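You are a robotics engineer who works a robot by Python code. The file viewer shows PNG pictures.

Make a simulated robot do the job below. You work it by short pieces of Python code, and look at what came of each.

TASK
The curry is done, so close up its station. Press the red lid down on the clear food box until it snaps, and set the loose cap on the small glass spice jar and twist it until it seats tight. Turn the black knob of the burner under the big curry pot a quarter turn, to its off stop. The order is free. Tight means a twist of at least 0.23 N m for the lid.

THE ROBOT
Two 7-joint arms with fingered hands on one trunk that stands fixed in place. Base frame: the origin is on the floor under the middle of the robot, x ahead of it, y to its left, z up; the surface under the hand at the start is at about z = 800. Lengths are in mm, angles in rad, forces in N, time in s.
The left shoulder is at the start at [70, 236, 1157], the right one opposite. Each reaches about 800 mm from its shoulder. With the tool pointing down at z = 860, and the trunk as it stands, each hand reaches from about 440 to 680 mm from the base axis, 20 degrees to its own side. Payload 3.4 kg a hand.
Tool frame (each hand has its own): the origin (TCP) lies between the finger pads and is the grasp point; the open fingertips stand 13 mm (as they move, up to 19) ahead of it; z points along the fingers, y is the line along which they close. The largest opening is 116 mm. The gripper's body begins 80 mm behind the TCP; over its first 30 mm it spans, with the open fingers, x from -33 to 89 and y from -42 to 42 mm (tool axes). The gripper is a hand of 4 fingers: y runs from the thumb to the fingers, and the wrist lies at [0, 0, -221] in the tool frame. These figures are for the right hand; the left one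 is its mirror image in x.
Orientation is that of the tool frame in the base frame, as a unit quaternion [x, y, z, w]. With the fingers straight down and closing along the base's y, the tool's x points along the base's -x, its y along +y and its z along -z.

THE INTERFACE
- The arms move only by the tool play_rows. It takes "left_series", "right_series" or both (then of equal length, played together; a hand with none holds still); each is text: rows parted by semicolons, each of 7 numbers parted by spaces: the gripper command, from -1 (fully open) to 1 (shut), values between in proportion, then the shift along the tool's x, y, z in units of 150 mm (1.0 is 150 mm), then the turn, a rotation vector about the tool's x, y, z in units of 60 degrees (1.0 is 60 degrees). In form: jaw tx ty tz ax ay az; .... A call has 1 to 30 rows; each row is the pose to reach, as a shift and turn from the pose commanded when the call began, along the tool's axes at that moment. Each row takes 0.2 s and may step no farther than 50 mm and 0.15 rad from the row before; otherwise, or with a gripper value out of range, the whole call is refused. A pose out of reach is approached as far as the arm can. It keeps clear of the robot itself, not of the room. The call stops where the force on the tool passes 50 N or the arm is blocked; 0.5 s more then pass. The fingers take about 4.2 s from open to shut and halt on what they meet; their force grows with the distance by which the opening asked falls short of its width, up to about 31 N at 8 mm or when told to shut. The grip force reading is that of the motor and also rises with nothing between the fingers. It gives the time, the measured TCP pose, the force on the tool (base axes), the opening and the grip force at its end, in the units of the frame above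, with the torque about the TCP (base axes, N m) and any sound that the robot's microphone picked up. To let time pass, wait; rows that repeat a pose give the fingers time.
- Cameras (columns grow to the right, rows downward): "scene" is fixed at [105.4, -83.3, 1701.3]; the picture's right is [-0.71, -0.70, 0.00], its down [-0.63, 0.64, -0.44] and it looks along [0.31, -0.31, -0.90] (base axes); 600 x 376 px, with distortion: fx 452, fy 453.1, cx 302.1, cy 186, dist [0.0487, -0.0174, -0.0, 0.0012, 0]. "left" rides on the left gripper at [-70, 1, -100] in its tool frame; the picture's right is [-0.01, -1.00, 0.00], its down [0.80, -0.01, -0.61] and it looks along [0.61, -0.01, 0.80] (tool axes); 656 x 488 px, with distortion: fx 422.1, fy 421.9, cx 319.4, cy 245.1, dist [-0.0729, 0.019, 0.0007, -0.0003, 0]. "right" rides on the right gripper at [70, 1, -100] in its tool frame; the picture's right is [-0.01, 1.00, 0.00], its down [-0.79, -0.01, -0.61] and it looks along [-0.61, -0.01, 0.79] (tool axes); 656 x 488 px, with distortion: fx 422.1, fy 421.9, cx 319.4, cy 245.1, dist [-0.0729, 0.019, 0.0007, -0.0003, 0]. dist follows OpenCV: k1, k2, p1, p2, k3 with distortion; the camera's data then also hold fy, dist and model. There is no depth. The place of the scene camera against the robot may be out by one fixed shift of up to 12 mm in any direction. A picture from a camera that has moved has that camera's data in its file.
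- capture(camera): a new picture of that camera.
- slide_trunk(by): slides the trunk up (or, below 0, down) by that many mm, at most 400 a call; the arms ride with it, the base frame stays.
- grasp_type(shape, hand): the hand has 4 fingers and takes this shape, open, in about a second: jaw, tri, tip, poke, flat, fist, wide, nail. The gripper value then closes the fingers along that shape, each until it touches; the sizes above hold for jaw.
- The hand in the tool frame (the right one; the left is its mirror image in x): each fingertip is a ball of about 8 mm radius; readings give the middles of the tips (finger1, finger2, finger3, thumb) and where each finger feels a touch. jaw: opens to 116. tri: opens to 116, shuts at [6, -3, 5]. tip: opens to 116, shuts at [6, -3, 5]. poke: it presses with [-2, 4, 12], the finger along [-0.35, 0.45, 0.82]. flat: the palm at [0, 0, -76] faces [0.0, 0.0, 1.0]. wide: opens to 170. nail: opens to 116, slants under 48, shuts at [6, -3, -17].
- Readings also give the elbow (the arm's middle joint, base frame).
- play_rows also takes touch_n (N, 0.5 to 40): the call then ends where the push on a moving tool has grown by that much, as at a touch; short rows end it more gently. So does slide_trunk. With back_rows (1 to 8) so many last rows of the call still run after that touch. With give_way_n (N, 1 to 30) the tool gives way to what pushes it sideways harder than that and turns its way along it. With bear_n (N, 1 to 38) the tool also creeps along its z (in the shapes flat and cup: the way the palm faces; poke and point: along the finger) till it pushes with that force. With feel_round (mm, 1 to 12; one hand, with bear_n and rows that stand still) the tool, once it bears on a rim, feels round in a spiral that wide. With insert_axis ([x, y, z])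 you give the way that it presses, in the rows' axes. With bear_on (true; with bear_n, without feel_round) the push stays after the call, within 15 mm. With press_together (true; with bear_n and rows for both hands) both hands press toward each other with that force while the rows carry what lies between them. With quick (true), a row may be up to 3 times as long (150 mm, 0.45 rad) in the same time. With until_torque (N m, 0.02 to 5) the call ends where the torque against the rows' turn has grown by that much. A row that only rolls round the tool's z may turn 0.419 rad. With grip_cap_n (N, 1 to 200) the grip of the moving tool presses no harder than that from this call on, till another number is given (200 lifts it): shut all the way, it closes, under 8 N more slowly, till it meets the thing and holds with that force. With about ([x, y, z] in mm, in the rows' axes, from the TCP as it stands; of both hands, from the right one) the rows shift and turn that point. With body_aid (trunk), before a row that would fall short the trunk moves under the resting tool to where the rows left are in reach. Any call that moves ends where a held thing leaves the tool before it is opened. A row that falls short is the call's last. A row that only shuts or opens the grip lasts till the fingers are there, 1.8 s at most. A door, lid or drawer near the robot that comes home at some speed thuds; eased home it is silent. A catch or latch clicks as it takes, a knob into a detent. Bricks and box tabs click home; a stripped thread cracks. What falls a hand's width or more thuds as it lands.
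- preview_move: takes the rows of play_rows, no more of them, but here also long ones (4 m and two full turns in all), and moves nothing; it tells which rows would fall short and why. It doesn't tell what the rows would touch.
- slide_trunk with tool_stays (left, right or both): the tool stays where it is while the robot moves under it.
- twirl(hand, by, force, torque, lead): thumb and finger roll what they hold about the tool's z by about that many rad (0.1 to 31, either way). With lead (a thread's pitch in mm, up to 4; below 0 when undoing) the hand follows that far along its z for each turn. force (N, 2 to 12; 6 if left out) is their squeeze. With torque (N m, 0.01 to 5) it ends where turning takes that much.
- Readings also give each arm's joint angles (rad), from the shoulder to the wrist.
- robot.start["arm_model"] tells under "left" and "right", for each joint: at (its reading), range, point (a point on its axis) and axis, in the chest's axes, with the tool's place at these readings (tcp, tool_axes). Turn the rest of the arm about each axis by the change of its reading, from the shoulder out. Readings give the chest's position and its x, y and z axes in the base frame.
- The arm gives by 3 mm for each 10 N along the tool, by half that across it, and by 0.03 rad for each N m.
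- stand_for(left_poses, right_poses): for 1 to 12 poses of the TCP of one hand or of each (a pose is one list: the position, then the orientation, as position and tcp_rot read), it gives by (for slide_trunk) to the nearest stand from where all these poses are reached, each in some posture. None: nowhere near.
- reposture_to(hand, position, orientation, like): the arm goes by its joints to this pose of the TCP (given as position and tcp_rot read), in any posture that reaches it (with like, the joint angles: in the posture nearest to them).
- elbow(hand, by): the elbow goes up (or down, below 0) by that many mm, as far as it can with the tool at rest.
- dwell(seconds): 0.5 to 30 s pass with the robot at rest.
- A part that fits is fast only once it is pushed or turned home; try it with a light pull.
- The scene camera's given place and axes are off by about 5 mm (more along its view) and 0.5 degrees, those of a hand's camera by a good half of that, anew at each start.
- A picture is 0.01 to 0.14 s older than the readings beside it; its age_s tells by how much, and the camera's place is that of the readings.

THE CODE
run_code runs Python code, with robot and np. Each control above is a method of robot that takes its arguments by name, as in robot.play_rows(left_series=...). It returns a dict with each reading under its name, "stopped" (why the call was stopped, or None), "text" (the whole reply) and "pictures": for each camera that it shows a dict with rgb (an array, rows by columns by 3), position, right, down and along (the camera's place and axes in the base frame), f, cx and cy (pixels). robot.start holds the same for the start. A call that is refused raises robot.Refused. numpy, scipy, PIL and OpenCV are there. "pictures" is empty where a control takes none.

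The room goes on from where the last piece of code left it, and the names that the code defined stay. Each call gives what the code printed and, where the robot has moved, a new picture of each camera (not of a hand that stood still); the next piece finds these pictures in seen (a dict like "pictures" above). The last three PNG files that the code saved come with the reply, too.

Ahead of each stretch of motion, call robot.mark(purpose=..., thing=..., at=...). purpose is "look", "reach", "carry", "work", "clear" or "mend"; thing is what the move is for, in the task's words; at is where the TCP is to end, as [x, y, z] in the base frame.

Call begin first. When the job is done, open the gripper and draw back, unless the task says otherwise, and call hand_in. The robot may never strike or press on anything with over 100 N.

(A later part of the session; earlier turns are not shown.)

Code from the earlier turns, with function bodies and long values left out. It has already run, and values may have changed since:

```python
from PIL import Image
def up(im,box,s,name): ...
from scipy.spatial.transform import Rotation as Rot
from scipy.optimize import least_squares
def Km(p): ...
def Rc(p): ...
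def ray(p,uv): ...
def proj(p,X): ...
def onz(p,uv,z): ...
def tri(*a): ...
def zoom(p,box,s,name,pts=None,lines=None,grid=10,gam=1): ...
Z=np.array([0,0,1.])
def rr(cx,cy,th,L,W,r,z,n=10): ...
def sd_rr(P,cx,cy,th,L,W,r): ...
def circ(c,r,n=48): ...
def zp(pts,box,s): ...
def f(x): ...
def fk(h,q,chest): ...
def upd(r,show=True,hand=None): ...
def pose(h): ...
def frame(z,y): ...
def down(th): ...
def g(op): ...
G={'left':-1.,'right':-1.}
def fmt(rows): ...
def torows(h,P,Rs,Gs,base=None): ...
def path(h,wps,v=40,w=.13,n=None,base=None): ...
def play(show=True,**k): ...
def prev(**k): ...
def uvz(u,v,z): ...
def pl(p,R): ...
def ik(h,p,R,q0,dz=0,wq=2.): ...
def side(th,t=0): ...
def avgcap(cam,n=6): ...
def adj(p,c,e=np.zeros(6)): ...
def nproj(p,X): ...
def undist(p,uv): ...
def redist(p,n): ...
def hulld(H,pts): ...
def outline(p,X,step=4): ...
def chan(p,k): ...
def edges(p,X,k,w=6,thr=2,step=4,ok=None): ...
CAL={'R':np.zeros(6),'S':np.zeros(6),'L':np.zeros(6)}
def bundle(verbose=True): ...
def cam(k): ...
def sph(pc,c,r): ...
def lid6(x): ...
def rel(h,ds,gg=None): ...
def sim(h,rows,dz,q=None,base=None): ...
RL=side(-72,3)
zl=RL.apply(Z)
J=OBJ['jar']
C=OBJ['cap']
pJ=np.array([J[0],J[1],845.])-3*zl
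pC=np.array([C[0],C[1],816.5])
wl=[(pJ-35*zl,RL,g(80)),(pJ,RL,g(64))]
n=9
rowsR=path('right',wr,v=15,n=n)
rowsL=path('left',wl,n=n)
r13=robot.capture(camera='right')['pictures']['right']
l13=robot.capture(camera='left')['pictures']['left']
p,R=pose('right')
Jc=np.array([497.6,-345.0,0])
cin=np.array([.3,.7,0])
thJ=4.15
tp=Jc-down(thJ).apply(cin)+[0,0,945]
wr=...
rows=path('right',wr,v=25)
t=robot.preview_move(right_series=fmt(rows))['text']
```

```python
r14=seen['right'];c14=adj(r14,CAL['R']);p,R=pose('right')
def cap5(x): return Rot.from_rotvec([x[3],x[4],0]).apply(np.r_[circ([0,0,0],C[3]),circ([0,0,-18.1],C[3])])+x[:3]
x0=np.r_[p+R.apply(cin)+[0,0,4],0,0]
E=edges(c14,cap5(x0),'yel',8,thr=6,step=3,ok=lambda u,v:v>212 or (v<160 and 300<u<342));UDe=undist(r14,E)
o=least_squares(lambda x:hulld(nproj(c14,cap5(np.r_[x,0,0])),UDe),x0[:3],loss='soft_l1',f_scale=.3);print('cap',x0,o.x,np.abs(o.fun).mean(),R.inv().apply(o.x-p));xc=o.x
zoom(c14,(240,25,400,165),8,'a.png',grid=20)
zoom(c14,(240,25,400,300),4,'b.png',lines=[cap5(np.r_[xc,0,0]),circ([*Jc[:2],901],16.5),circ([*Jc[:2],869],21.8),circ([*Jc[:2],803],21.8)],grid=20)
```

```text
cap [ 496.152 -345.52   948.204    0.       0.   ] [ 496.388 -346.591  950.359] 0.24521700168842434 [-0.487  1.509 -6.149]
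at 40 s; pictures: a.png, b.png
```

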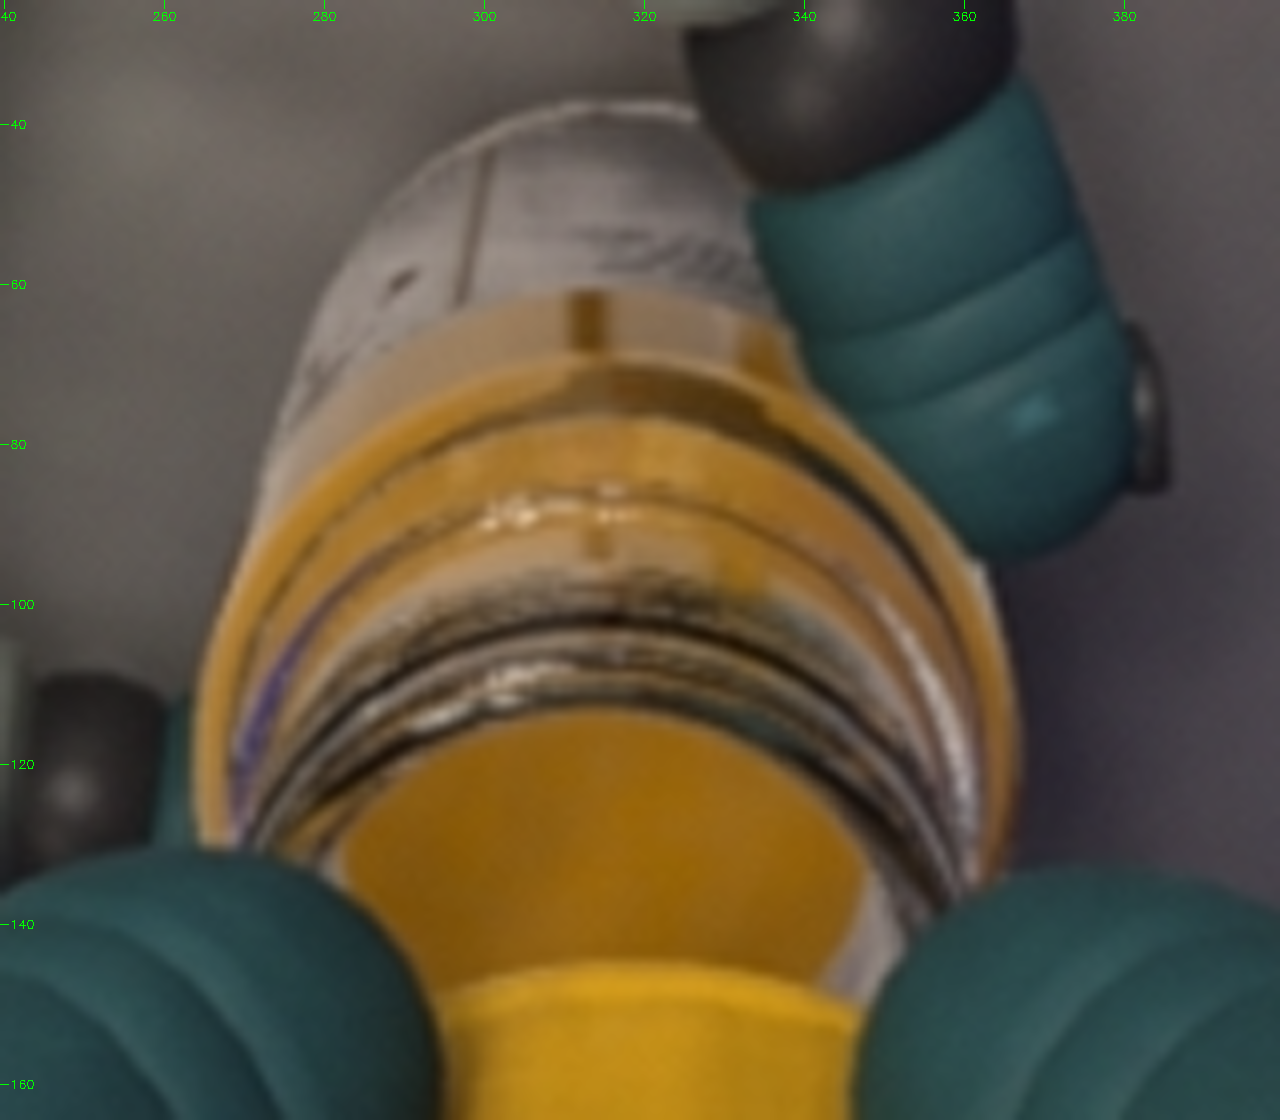

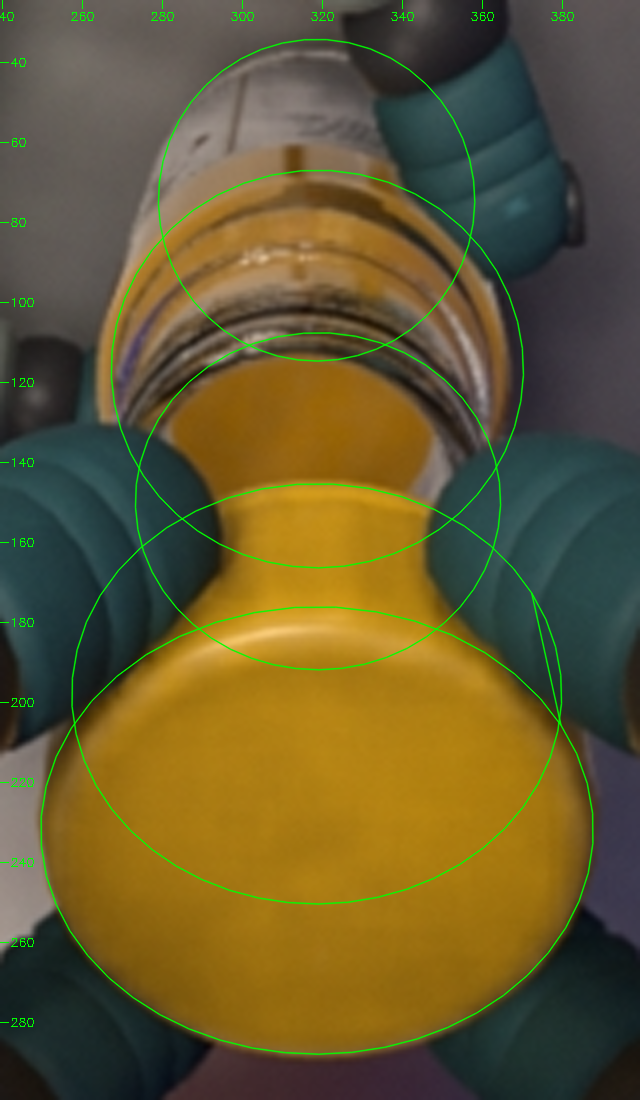

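```python
cin=np.array([0,1.1,0]);p,R=pose('right');cc=(p+R.apply(cin)+[0,1.4,0])*[1,1,0]
th2=4.55;R2=down(th2);t=cc-R2.apply(cin)
robot.mark(purpose='carry',thing='loose cap',at=[float(t[0]),float(t[1]),901.])
zs=[940,935,930,925,921,918,915.5,913,910.5,908,905.5,903,900.5,898,895.5,893]
fr=np.minimum(1,np.arange(1,len(zs)+1)/4)
Rs=[down(thJ+(th2-thJ)*f) for f in fr];Ps=[np.r_[(p+(t-p)*f)[:2],z] for f,z in zip(fr,zs)]
r=play(right=torows('right',Ps,Rs,[G['right']]*len(zs)),touch_n=2.5,show=False);print(r['text'])
l15=robot.capture(camera='left')['pictures']['left'];zoom(l15,(190,0,450,180),4,'a.png',grid=20)
```

```text
time_s: 42.4
left_position: [495.9, -342.7, 846.1]
left_tcp_rot: [0.428, 0.586, -0.406, 0.556]
left_wrist_force: [-0.2, -0.7, 0.2]
left_ft_torque: [0.04, 0.0, -0.01]
left_opening: 38.3
left_finger_force: 19.3
left_shape: jaw
left_fingertips: [[-18.8, 27.2, 4.2], [19.6, 26.6, 4.0], [19.2, -25.0, 4.1], [-18.6, -24.5, 3.3]]
left_touch: [[-19.6, 22.7, 2.8], [19.0, 21.8, 5.3], [19.2, -19.5, 2.7], [-18.2, -20.2, 3.4]]
left_joint angles: [1.346, -0.183, -1.457, 1.169, -2.457, 0.126, -0.951]
left_elbow: [326.0, 157.1, 849.2]
right_position: [496.4, -344.0, 913.2]
right_tcp_rot: [0.763, 0.647, 0.001, -0.002]
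right_wrist_force: [0.1, 0.3, 0.8]
right_ft_torque: [0.01, -0.04, -0.02]
right_opening: 17.5
right_finger_force: 20.1
right_shape: jaw
right_fingertips: [[19.2, 14.8, 4.3], [-18.6, 14.9, 3.0], [-18.9, -13.3, 3.1], [19.3, -13.8, 4.1]]
right_touch: [[15.6, 11.8, 4.0], [-15.9, 11.9, 3.0], [-15.6, -10.6, 4.1], [14.8, -11.2, 4.0]]
right_joint angles: [-0.689, 2.314, 0.958, 1.302, -1.056, 1.805, -2.621]
right_elbow: [209.5, -422.3, 1050.1]
right joints allow a turn about the tool's z of: [5.76, -0.349]
trunk travel left (down, up): [-413.0, 527.0]
chest position: [2.9, -1.7, 906.4]
chest axes: [[1.0, 0.0, -0.0027], [0.0, 1.0, 0.0017], [0.0027, -0.0017, 1.0]]
stopped in row 11 (right hand): the force on the tool changed by as much as was asked; the commanded pose now lies on the row's line, as far along as the tool got
at 42 s; pictures: scene, right, a.png
```

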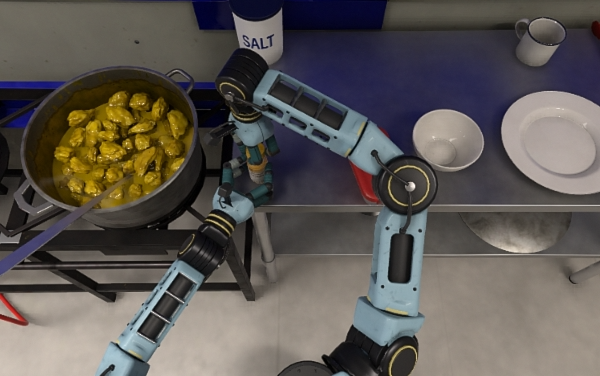

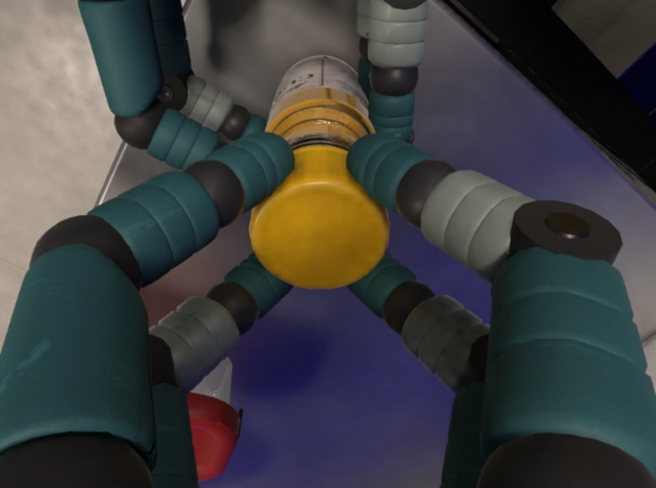

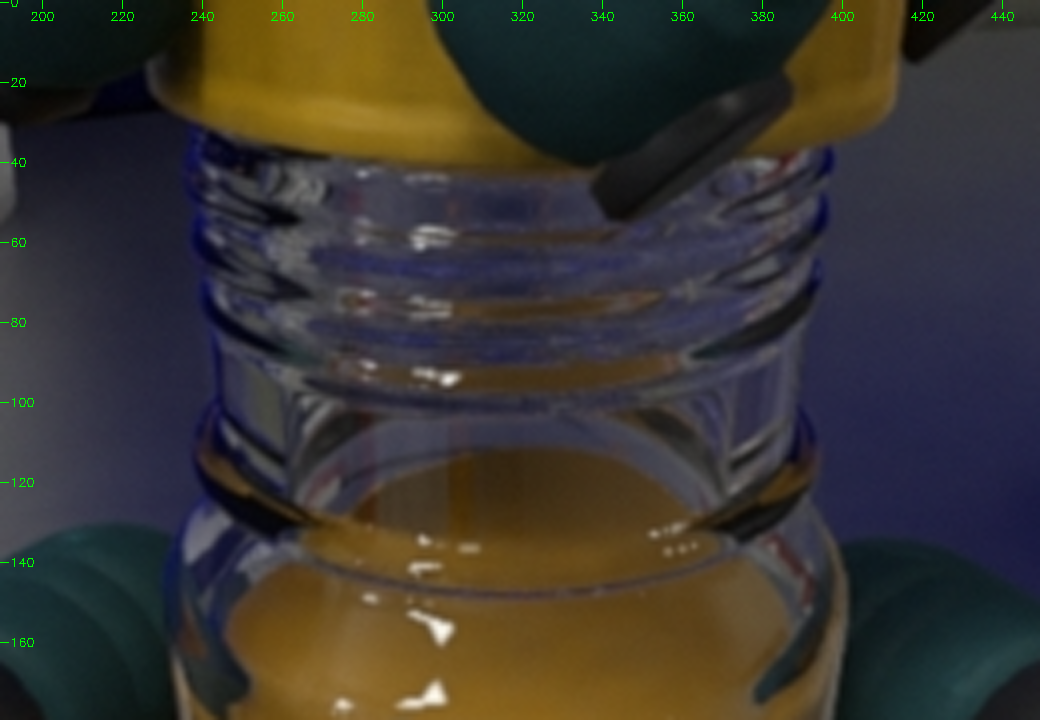

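```python
r15=seen['right'];cl=adj(l15,CAL['L']);cl13=adj(l13,CAL['L']);cl13.update({k:cl[k] for k in('position','right','down','along')})
zoom(l13,(215,0,425,150),6,'a.png',grid=20,gam=.7)
zoom(l15,(215,0,425,150),6,'b.png',grid=20,gam=.7)
zoom(r15,(250,45,390,175),8,'c.png',grid=20)
```

```text
at 42 s; pictures: a.png, b.png, c.png
```

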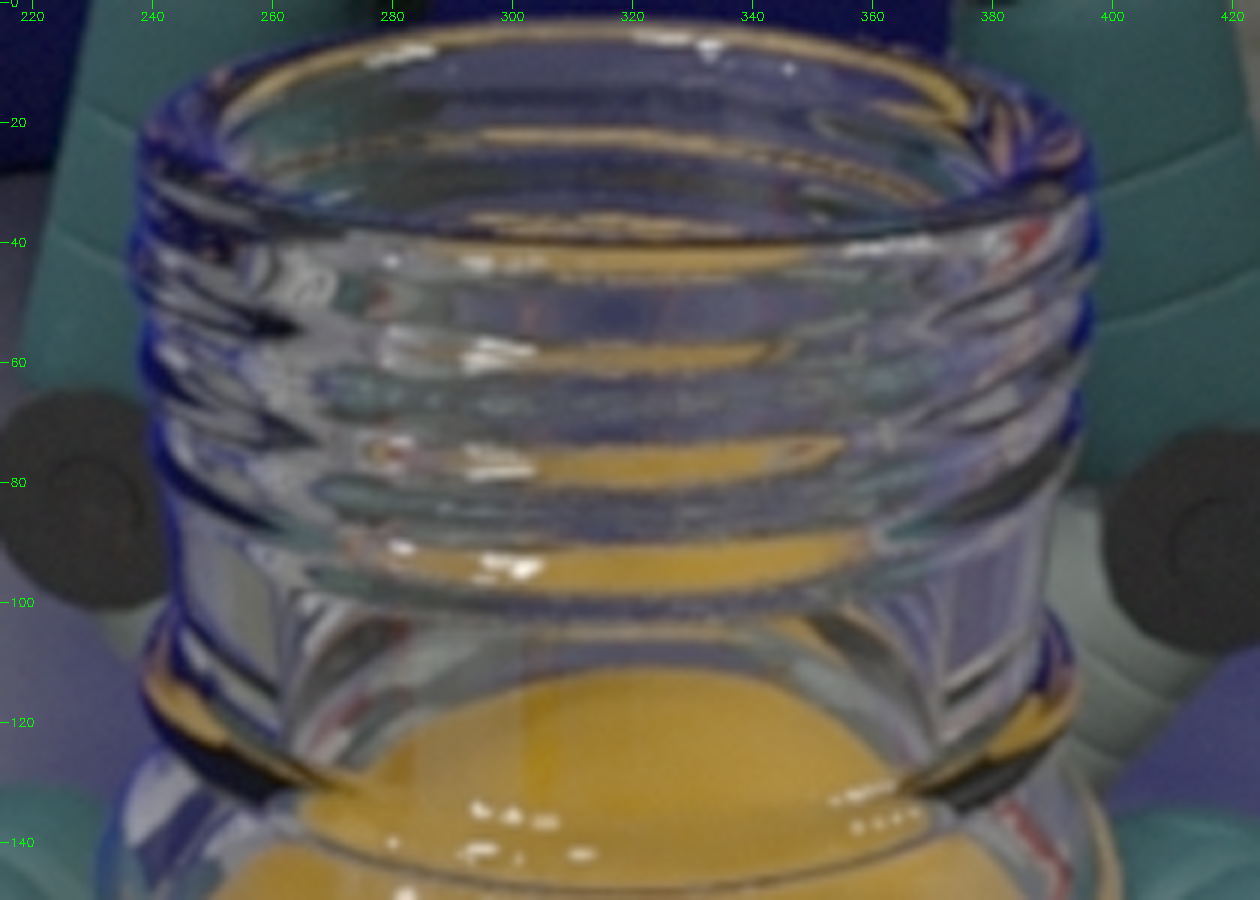

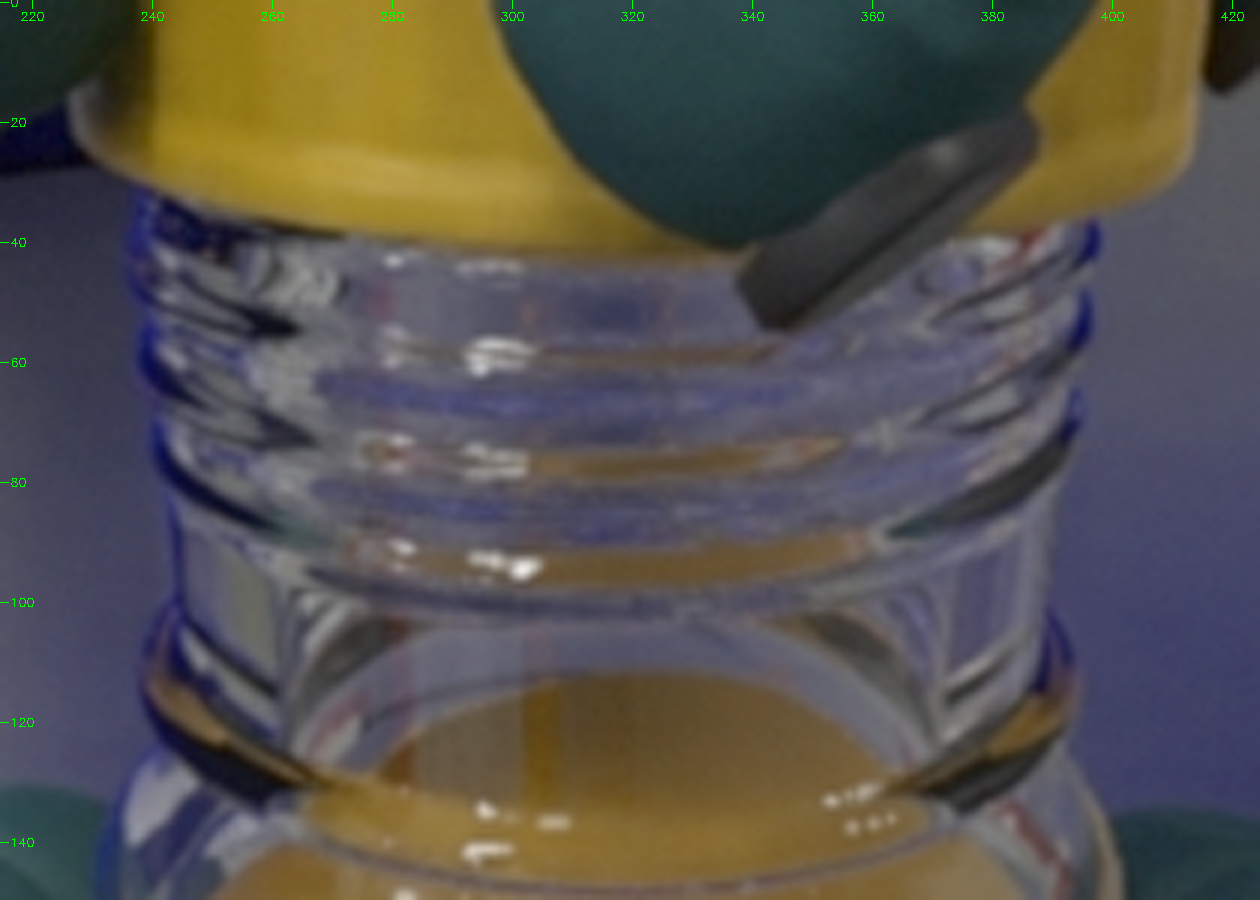

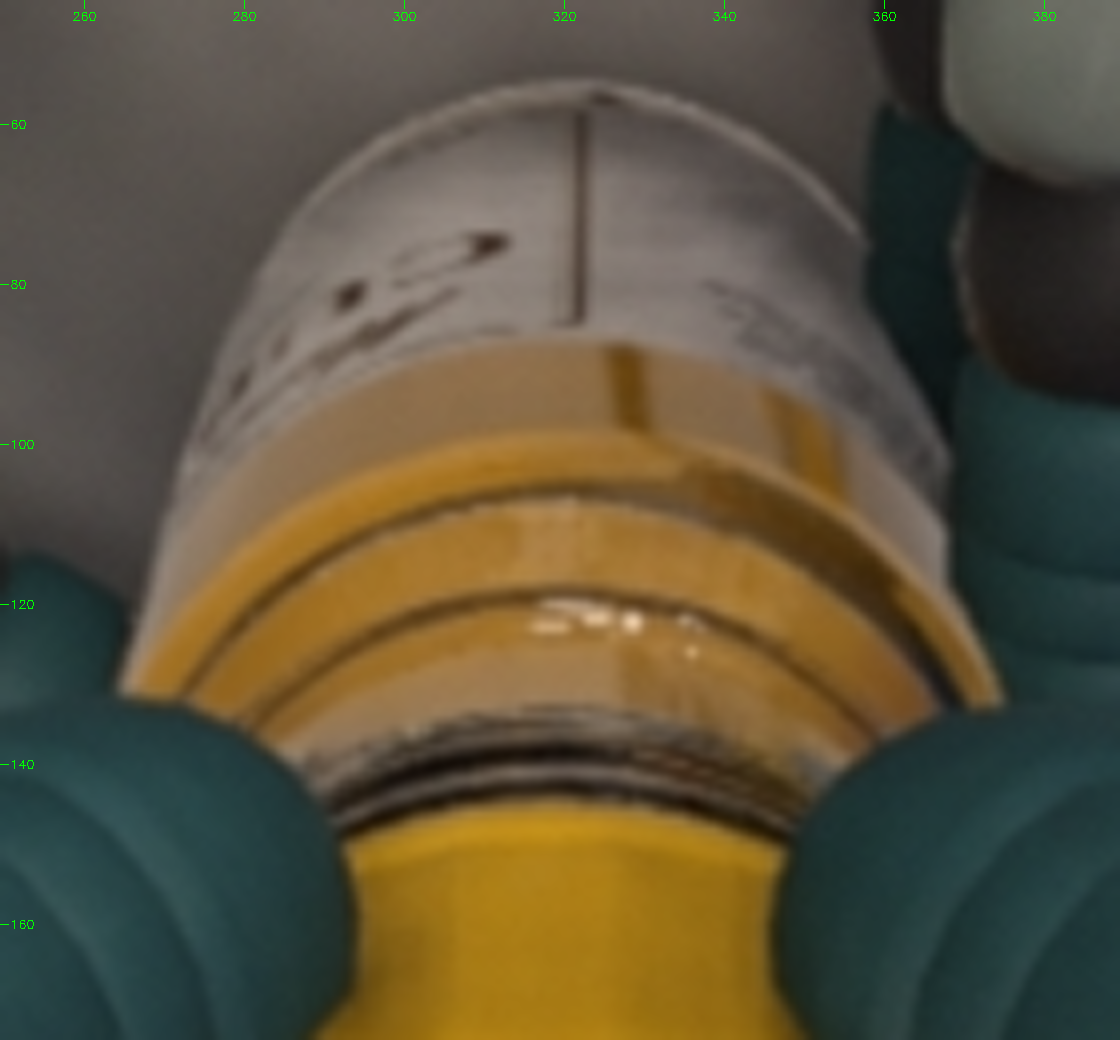

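```python
s=np.array([1.0,-.35,0])
robot.mark(purpose='carry',thing='loose cap',at=[497.,-344.5,902.])
r=play(right=rel('right',[s*.6+Z*.8,s+Z*.8]+[s-Z*d for d in (1,3,5,7,9,11,13,15,17,19)]),touch_n=3,show=False);print(r['text'])
l16=robot.capture(camera='left')['pictures']['left'];zoom(l16,(190,0,450,180),4,'a.png',grid=20)
```

```text
time_s: 43.9
left_position: [495.9, -342.7, 846.1]
left_tcp_rot: [0.427, 0.587, -0.405, 0.555]
left_wrist_force: [0.3, -0.8, 1.2]
left_ft_torque: [0.01, -0.01, 0.02]
left_opening: 38.3
left_finger_force: 20.2
left_shape: jaw
left_fingertips: [[-18.8, 27.2, 4.2], [18.9, 25.5, 4.1], [19.2, -25.0, 4.1], [-18.6, -24.5, 3.3]]
left_touch: [[-18.4, 22.8, 3.0], [19.1, 22.7, 4.9], [19.1, -19.7, 3.3], [-18.3, -20.6, 3.0]]
left_joint angles: [1.346, -0.183, -1.459, 1.169, -2.456, 0.126, -0.951]
left_elbow: [327.6, 159.2, 853.2]
right_position: [498.1, -345.3, 912.7]
right_tcp_rot: [0.763, 0.647, 0.001, -0.002]
right_wrist_force: [0.3, 0.9, 0.4]
right_ft_torque: [0.02, -0.01, 0.0]
right_opening: 17.5
right_finger_force: 20.3
right_shape: jaw
right_fingertips: [[19.2, 14.8, 4.3], [-18.6, 14.9, 3.0], [-18.9, -13.3, 3.1], [19.3, -13.8, 4.1]]
right_touch: [[14.3, 12.3, 4.0], [-14.8, 11.6, 2.8], [-14.7, -11.5, 4.5], [15.2, -10.7, 3.4]]
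right_joint angles: [-0.691, 2.318, 0.956, 1.297, -1.054, 1.805, -2.625]
right_elbow: [209.5, -422.3, 1050.1]
right joints allow a turn about the tool's z of: [5.76, -0.349]
trunk travel left (down, up): [-413.0, 527.0]
chest position: [2.9, -1.7, 906.3]
chest axes: [[1.0, 0.0, -0.0028], [0.0, 1.0, 0.0017], [0.0028, -0.0017, 1.0]]
stopped in row 5 (right hand): the force on the tool changed by as much as was asked; the commanded pose now lies on the row's line, as far along as the tool got
at 44 s; pictures: scene, a.png
```

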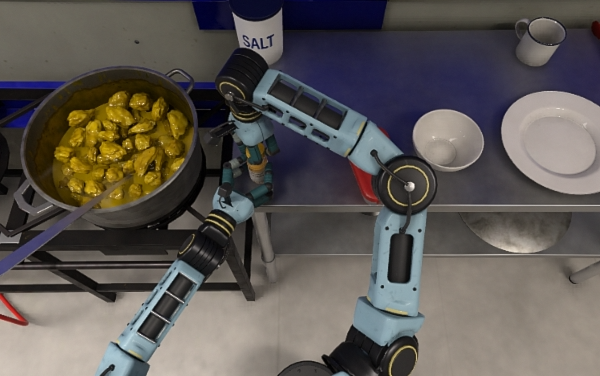

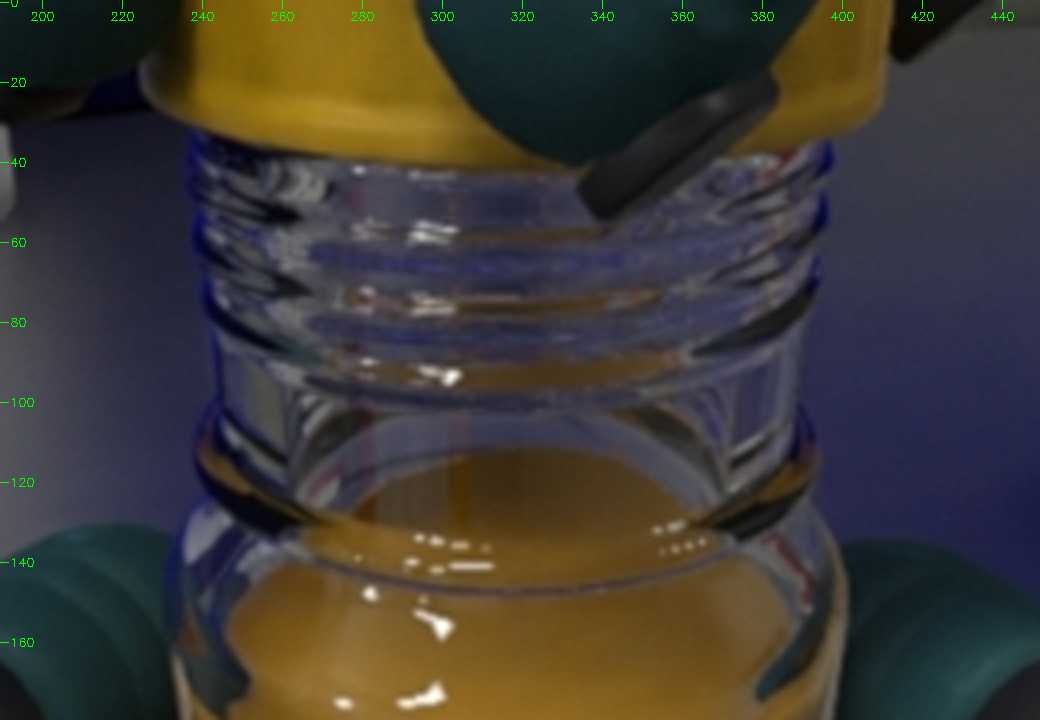

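```python
r16=avgcap('right',3);l16=avgcap('left',3);sc16=avgcap('scene')
zoom(l16,(215,0,425,240),5,'a.png',grid=20,gam=.7)
zoom(r16,(245,75,395,295),6,'b.png',grid=20)
zoom(sc16,(225,115,290,195),13,'c.png',gam=.7)
```

```text
2.1796689654359804
1.5180263216087997
0.666307402184211
at 44 s; pictures: a.png, b.png, c.png
```

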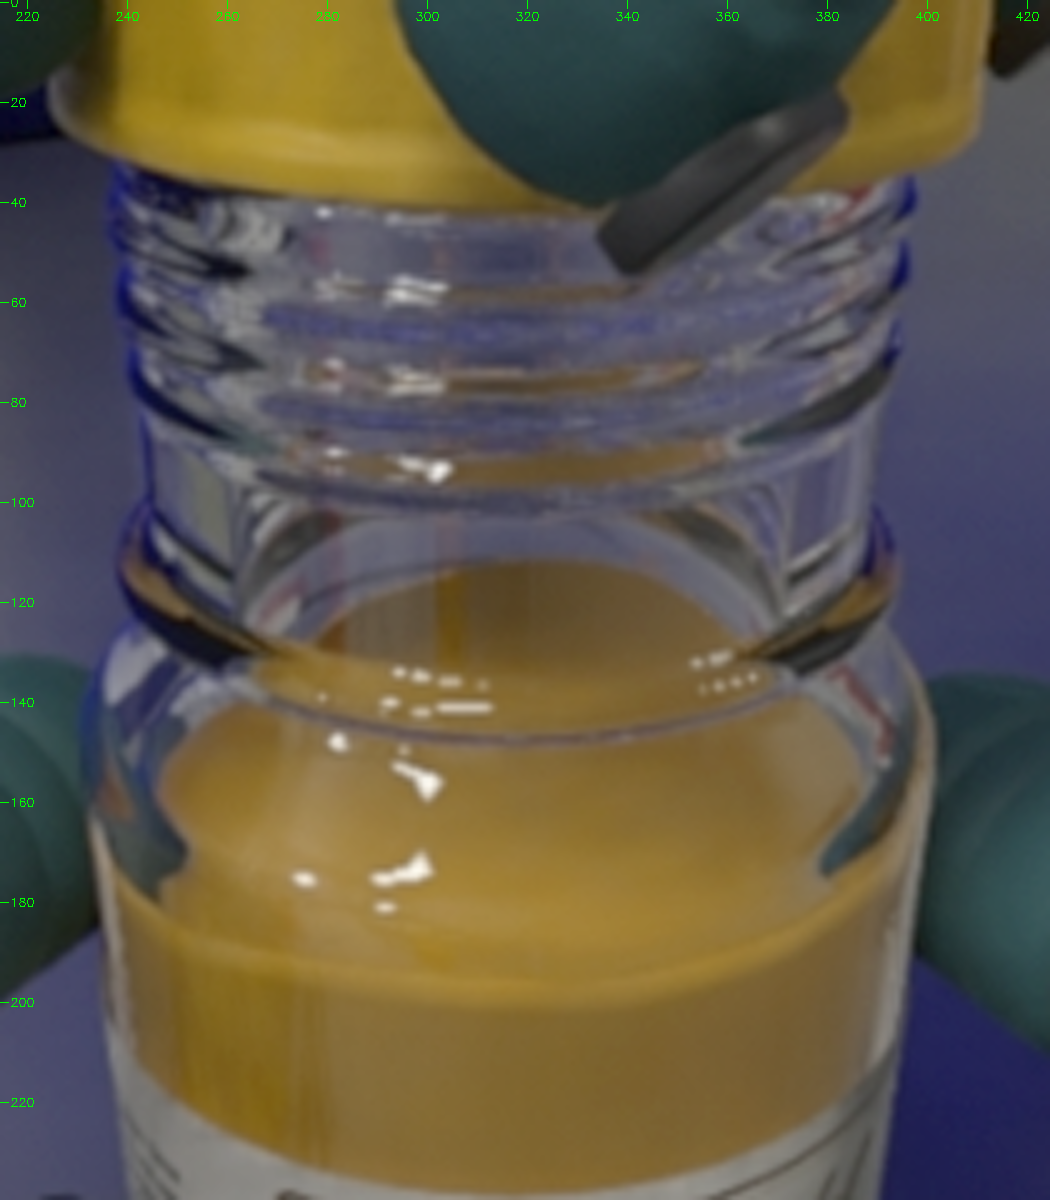

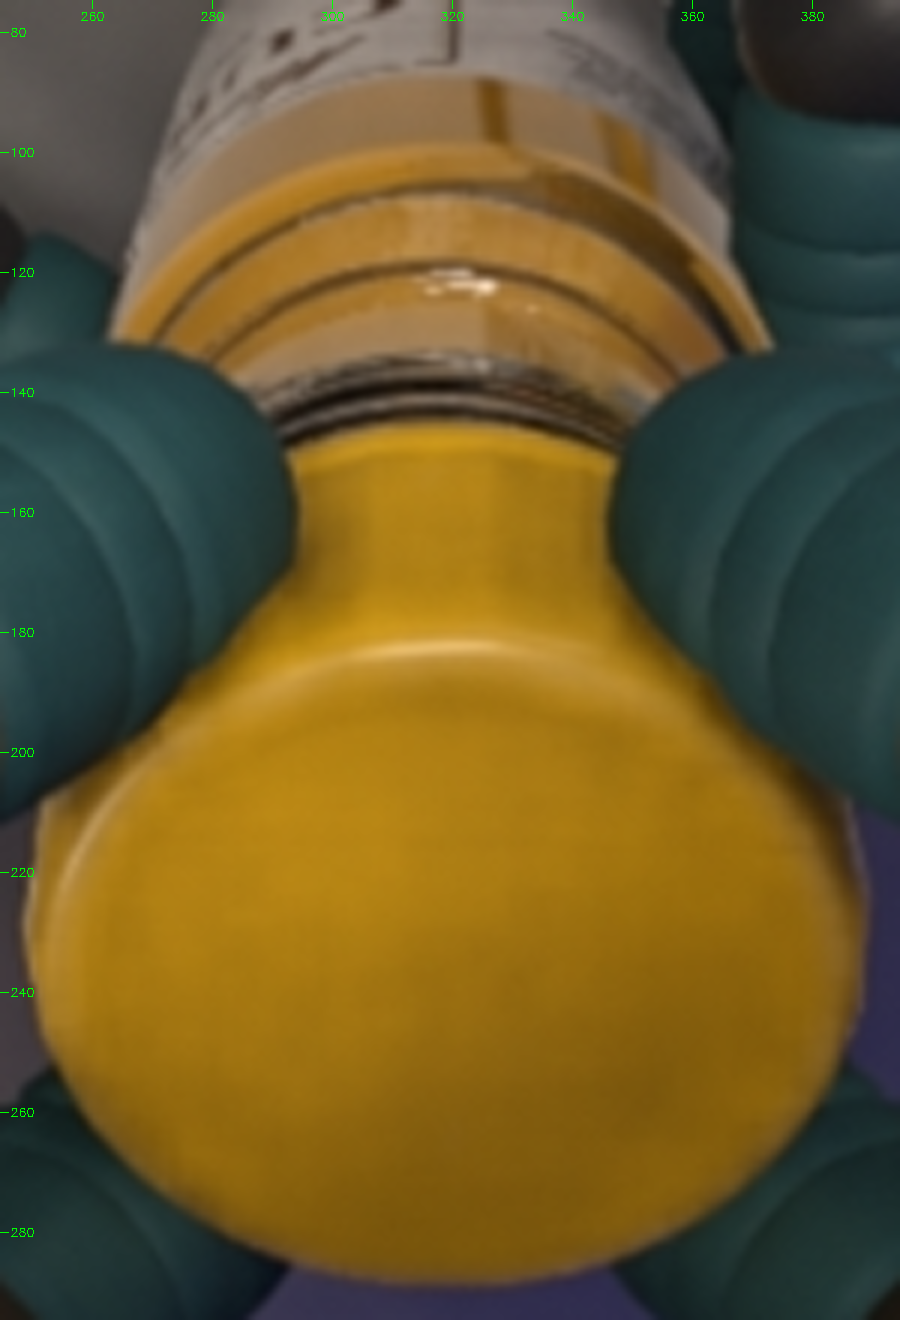

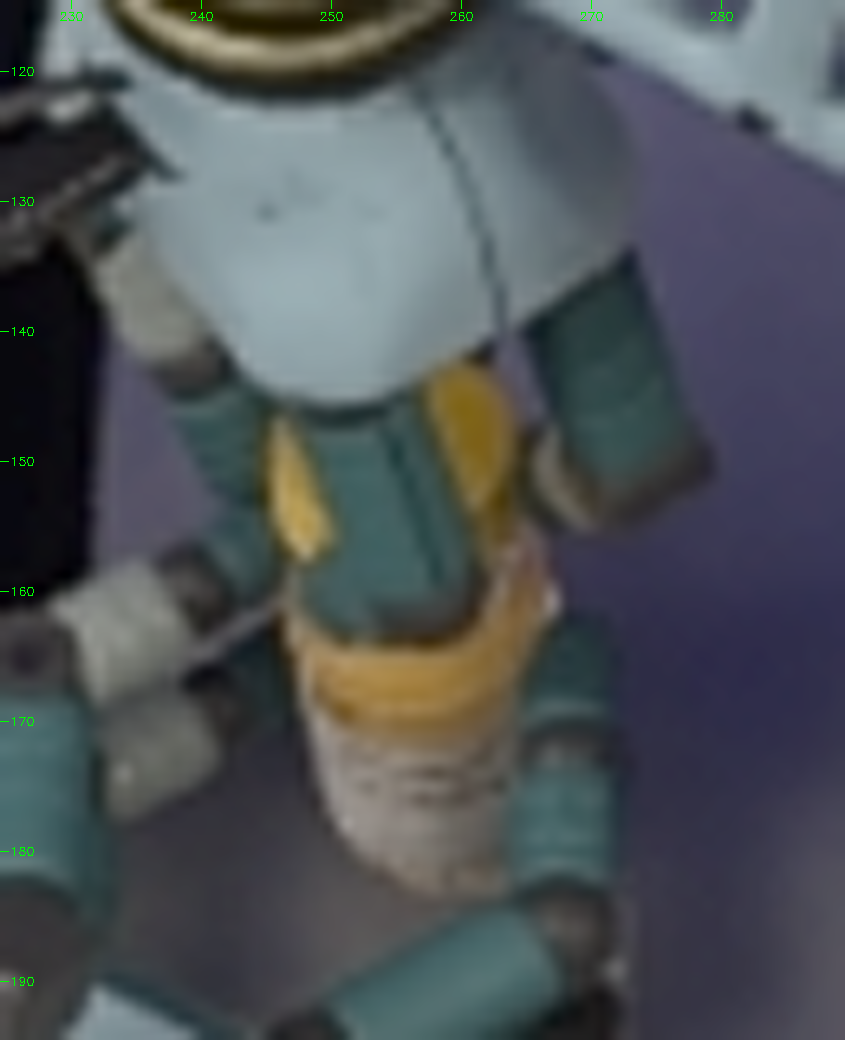

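```python
cl=adj(l16,CAL['L']);cr=adj(r16,CAL['R'])
oL={'cap':zp([(48,100),(75,140),(140,170),(250,193),(380,208),(500,212),(830,187),(910,171),(960,150),(980,115)],(215,0),5),
    'ring':zp([(120,572),(135,622),(200,680),(330,722),(430,737),(520,741),(620,735),(720,712),(830,665),(885,615),(899,568)],(215,0),5),
    'lab':zp([(118,1055),(170,1100),(250,1148),(380,1183),(500,1194),(640,1184),(760,1148),(840,1095),(895,1030)],(215,0),5)}
oR={'cap':zp([(290,448),(360,428),(445,421),(530,428),(615,452)],(245,75),6),
    'ring':zp([(215,358),(280,305),(360,271),(440,261),(530,275),(610,315),(680,378)],(245,75),6),
    'lab':zp([(170,185),(230,135),(330,88),(440,74),(540,85),(640,130),(720,200)],(245,75),6)}
def f(x):
    cr2=adj(cr,np.zeros(6),np.r_[x[8:11],0,0,0]);ax=lambda z:[Jc[0]+x[11]*(z-900),Jc[1]+x[12]*(z-900),z]
    M={'cap':circ([Jc[0]+x[0],Jc[1]+x[1],x[2]],x[3]),'ring':circ(ax(x[4]),x[5]),'lab':circ(ax(x[6]),x[7])}
    return np.concatenate([hulld(nproj(c,M[k]),undist(c,o[k]))/.7 for c,o in((cl,oL),(cr2,oR)) for k in M]+[x[8:11]/2,x[11:]/.006])
o=least_squares(f,[0,0,900,19,880,17.5,857,22,0,0,0,0,0],x_scale='jac');print(o.x,np.sqrt(np.diag(np.linalg.inv(o.jac.T@o.jac))),o.fun,sep='\n')
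rim=zp([(140,150),(200,72),(330,35),(620,18),(850,32),(1000,65),(1092,140),(1000,215),(820,240),(620,250),(400,243),(230,215)],(215,0),6)
o2=least_squares(lambda x:hulld(nproj(cl,circ([Jc[0]+x[0]*.95,Jc[1]+x[0]*.31,x[1]],x[2])),undist(cl,rim)),[0,900,16.5]);print(o2.x,o2.fun)
```

```text
[ -0.764  -1.029 900.438  19.911 879.429  18.651 858.211  22.736   0.472   0.19    0.84    0.021   0.004]
[0.14  0.345 0.087 0.13  0.093 0.08  0.239 0.176 0.182 0.496 1.427 0.003 0.005]
[-0.539 -0.761  0.198  0.079  0.251 -0.176 -0.892  0.284  0.781 -0.217 -2.362 -2.369 -0.241 -0.144  0.236  0.756  1.019  0.018  0.002  2.328  5.261  0.841
 -0.321  0.661  0.064  0.021  0.601  0.289 -1.748 -2.611 -0.93  -0.312 -0.012  0.728  1.553 -1.836 -0.37   0.685  0.911  0.22  -1.586 -3.167  0.644  0.26
  0.26  -0.124  0.665  0.644  0.727  0.236  0.095  0.42   3.43   0.61 ]
[ -0.823 900.233  17.407] [-2.188 -0.107  1.168  1.031  1.586  1.372 -1.702  0.922  0.184  0.55   1.472  1.846]
at 44 s; pictures: none, as the robot has not moved
```

```python
robot.mark(purpose='work',thing='loose cap',at=[497.5,-344.5,902.])
r=play(right=[[G['right'],0,0,0,0,0,0]]*3,bear_n=6,feel_round=3,show=False);print(r['text'])
l17=robot.capture(camera='left')['pictures']['left'];zoom(l17,(190,0,450,180),4,'a.png',grid=20)
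```

```text
time_s: 47.8
left_position: [496.0, -342.6, 846.0]
left_tcp_rot: [0.426, 0.588, -0.404, 0.556]
left_wrist_force: [0.6, 0.7, 0.3]
left_mean force: [0.69, -0.19, 0.3]
left_ft_torque: [0.1, 0.03, 0.02]
left_opening: 38.6
left_finger_force: 19.9
left_shape: jaw
left_fingertips: [[-19.2, 26.1, 4.4], [18.9, 25.5, 4.1], [19.2, -25.0, 4.1], [-18.9, -25.3, 4.2]]
left_touch: [[-19.5, 22.1, 2.7], [18.6, 21.3, 5.0], [18.1, -20.5, 3.1], [-19.1, -20.2, 2.6]]
left_joint angles: [1.347, -0.183, -1.461, 1.169, -2.454, 0.127, -0.949]
left_elbow: [327.6, 159.2, 853.2]
right_position: [496.6, -342.8, 902.6]
right_tcp_rot: [0.763, 0.646, -0.01, 0.008]
right_wrist_force: [-1.7, 0.9, 1.0]
right_mean force: [-0.1, -0.02, 2.59]
right_ft_torque: [0.08, 0.0, -0.02]
right_opening: 17.5
right_finger_force: 19.6
right_shape: jaw
right_fingertips: [[19.2, 14.9, 2.3], [-18.6, 14.9, 3.0], [-18.9, -13.3, 3.1], [19.3, -13.8, 4.1]]
right_touch: [[14.3, 12.9, 2.7], [-15.1, 11.0, 3.0], [-15.8, -11.4, 4.5], [14.4, -11.2, 3.7]]
right_joint angles: [-0.689, 2.313, 0.935, 1.342, -1.072, 1.778, -2.602]
right_elbow: [210.6, -420.4, 1051.4]
right joints allow a turn about the tool's z of: [5.76, -0.349]
the right tool went since the first touch: [0.4, 0.8, -10.9]
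trunk travel left (down, up): [-413.0, 527.0]
chest position: [3.0, -1.6, 906.3]
chest axes: [[1.0, 0.0, -0.0028], [0.0, 1.0, 0.0016], [0.0028, -0.0016, 1.0]]
stopped in row 3 (right hand): it sank and bears again, or is held from two sides; the commanded pose is now the measured one
at 48 s; pictures: scene, right, a.png
```

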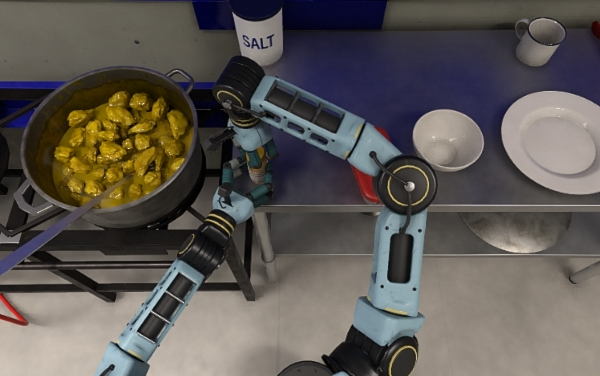

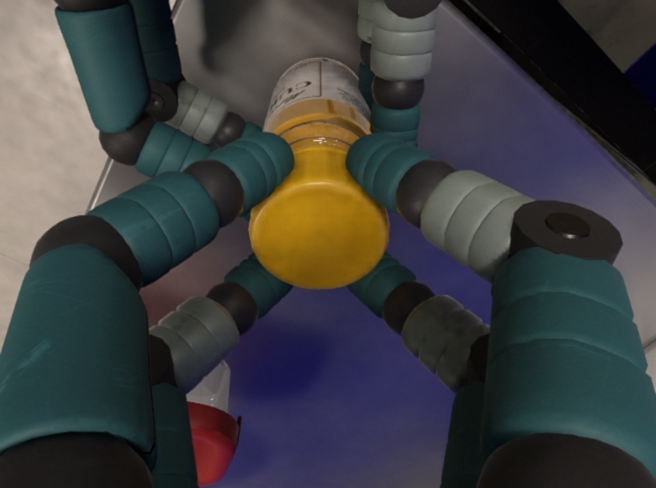

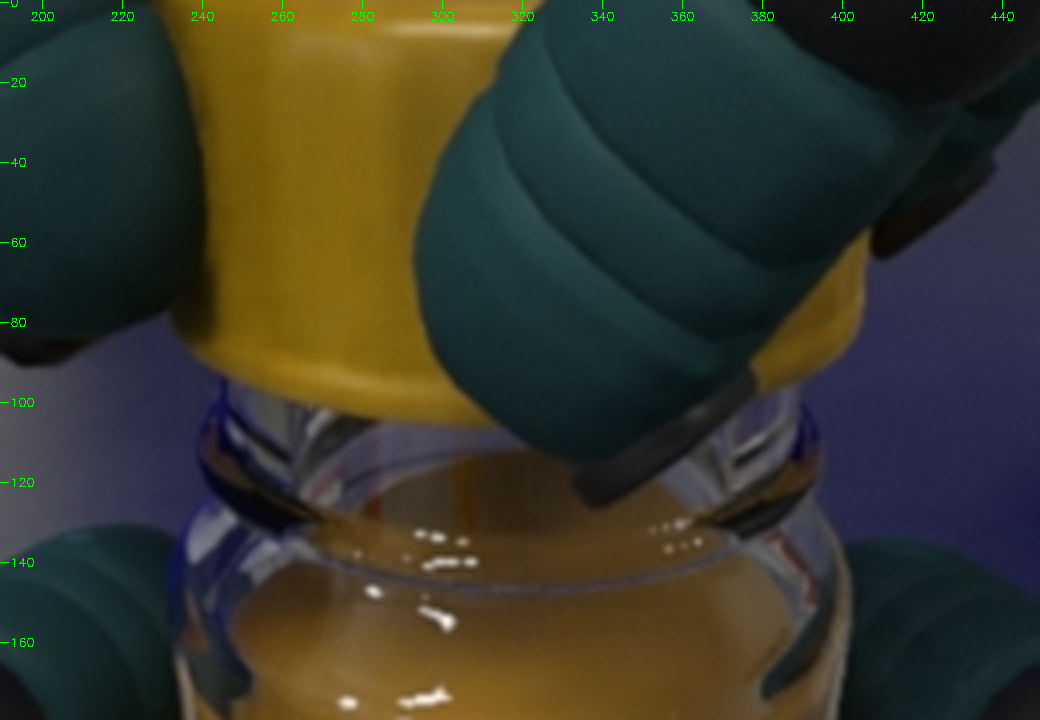

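```python
def heading(R): x=R.apply([-1,0,0]);return np.arctan2(x[1],x[0])
cin=np.array([0,1.1,6]);p,R=pose('right');cc=p+R.apply(cin);th0=heading(R)
an=np.cumsum([.0,.06,.12]+[.14]*19)
Rs=[down(th0-a) for a in an];Ps=[cc-Rr.apply(cin) for Rr in Rs]
robot.mark(purpose='work',thing='loose cap',at=[float(p[0]),float(p[1]),901.])
r=play(right=torows('right',Ps,Rs,[G['right']]*len(an)),bear_n=4,until_torque=.28,show=False);print(r['text'])
print('turned',(th0-heading(pose('right')[1]))%(2*np.pi))
l18=robot.capture(camera='left')['pictures']['left'];zoom(l18,(150,0,490,380),3,'a.png',grid=20)
```

```text
time_s: 52.8
left_position: [496.2, -342.3, 846.0]
left_tcp_rot: [0.427, 0.587, -0.406, 0.555]
left_wrist_force: [2.9, 0.5, 0.7]
left_ft_torque: [0.02, 0.08, -0.03]
left_opening: 38.6
left_finger_force: 19.9
left_shape: jaw
left_fingertips: [[-19.2, 26.1, 4.4], [18.9, 25.5, 4.1], [19.2, -25.0, 4.1], [-18.8, -24.7, 2.8]]
left_touch: [[-18.4, 22.2, 4.2], [18.9, 21.0, 5.7], [18.9, -21.3, 3.6], [-18.9, -20.6, 2.9]]
left_joint angles: [1.351, -0.183, -1.464, 1.168, -2.449, 0.124, -0.948]
left_elbow: [328.1, 159.9, 850.2]
right_position: [497.8, -342.6, 899.4]
right_tcp_rot: [0.755, -0.656, -0.001, -0.001]
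right_wrist_force: [-2.6, -0.3, 2.3]
right_ft_torque: [0.0, 0.02, 0.03]
right_opening: 17.5
right_finger_force: 20.0
right_shape: jaw
right_fingertips: [[19.2, 14.9, 2.3], [-18.6, 14.9, 3.0], [-18.9, -13.3, 3.1], [19.3, -13.8, 4.1]]
right_touch: [[14.7, 12.1, 2.4], [-15.1, 12.3, 2.8], [-15.4, -10.9, 4.1], [15.3, -11.3, 3.9]]
right_joint angles: [-0.461, 2.512, 0.459, 1.337, -0.735, 1.576, 0.073]
right_elbow: [196.0, -386.1, 1099.8]
right joints allow a turn about the tool's z of: [2.967, -3.142]
trunk travel left (down, up): [-413.0, 527.0]
chest position: [2.8, -1.5, 906.4]
chest axes: [[1.0, 0.0, -0.0026], [0.0, 1.0, 0.0015], [0.0026, -0.0015, 1.0]]
turned 2.835809985349452
at 53 s; pictures: scene, right, a.png
```

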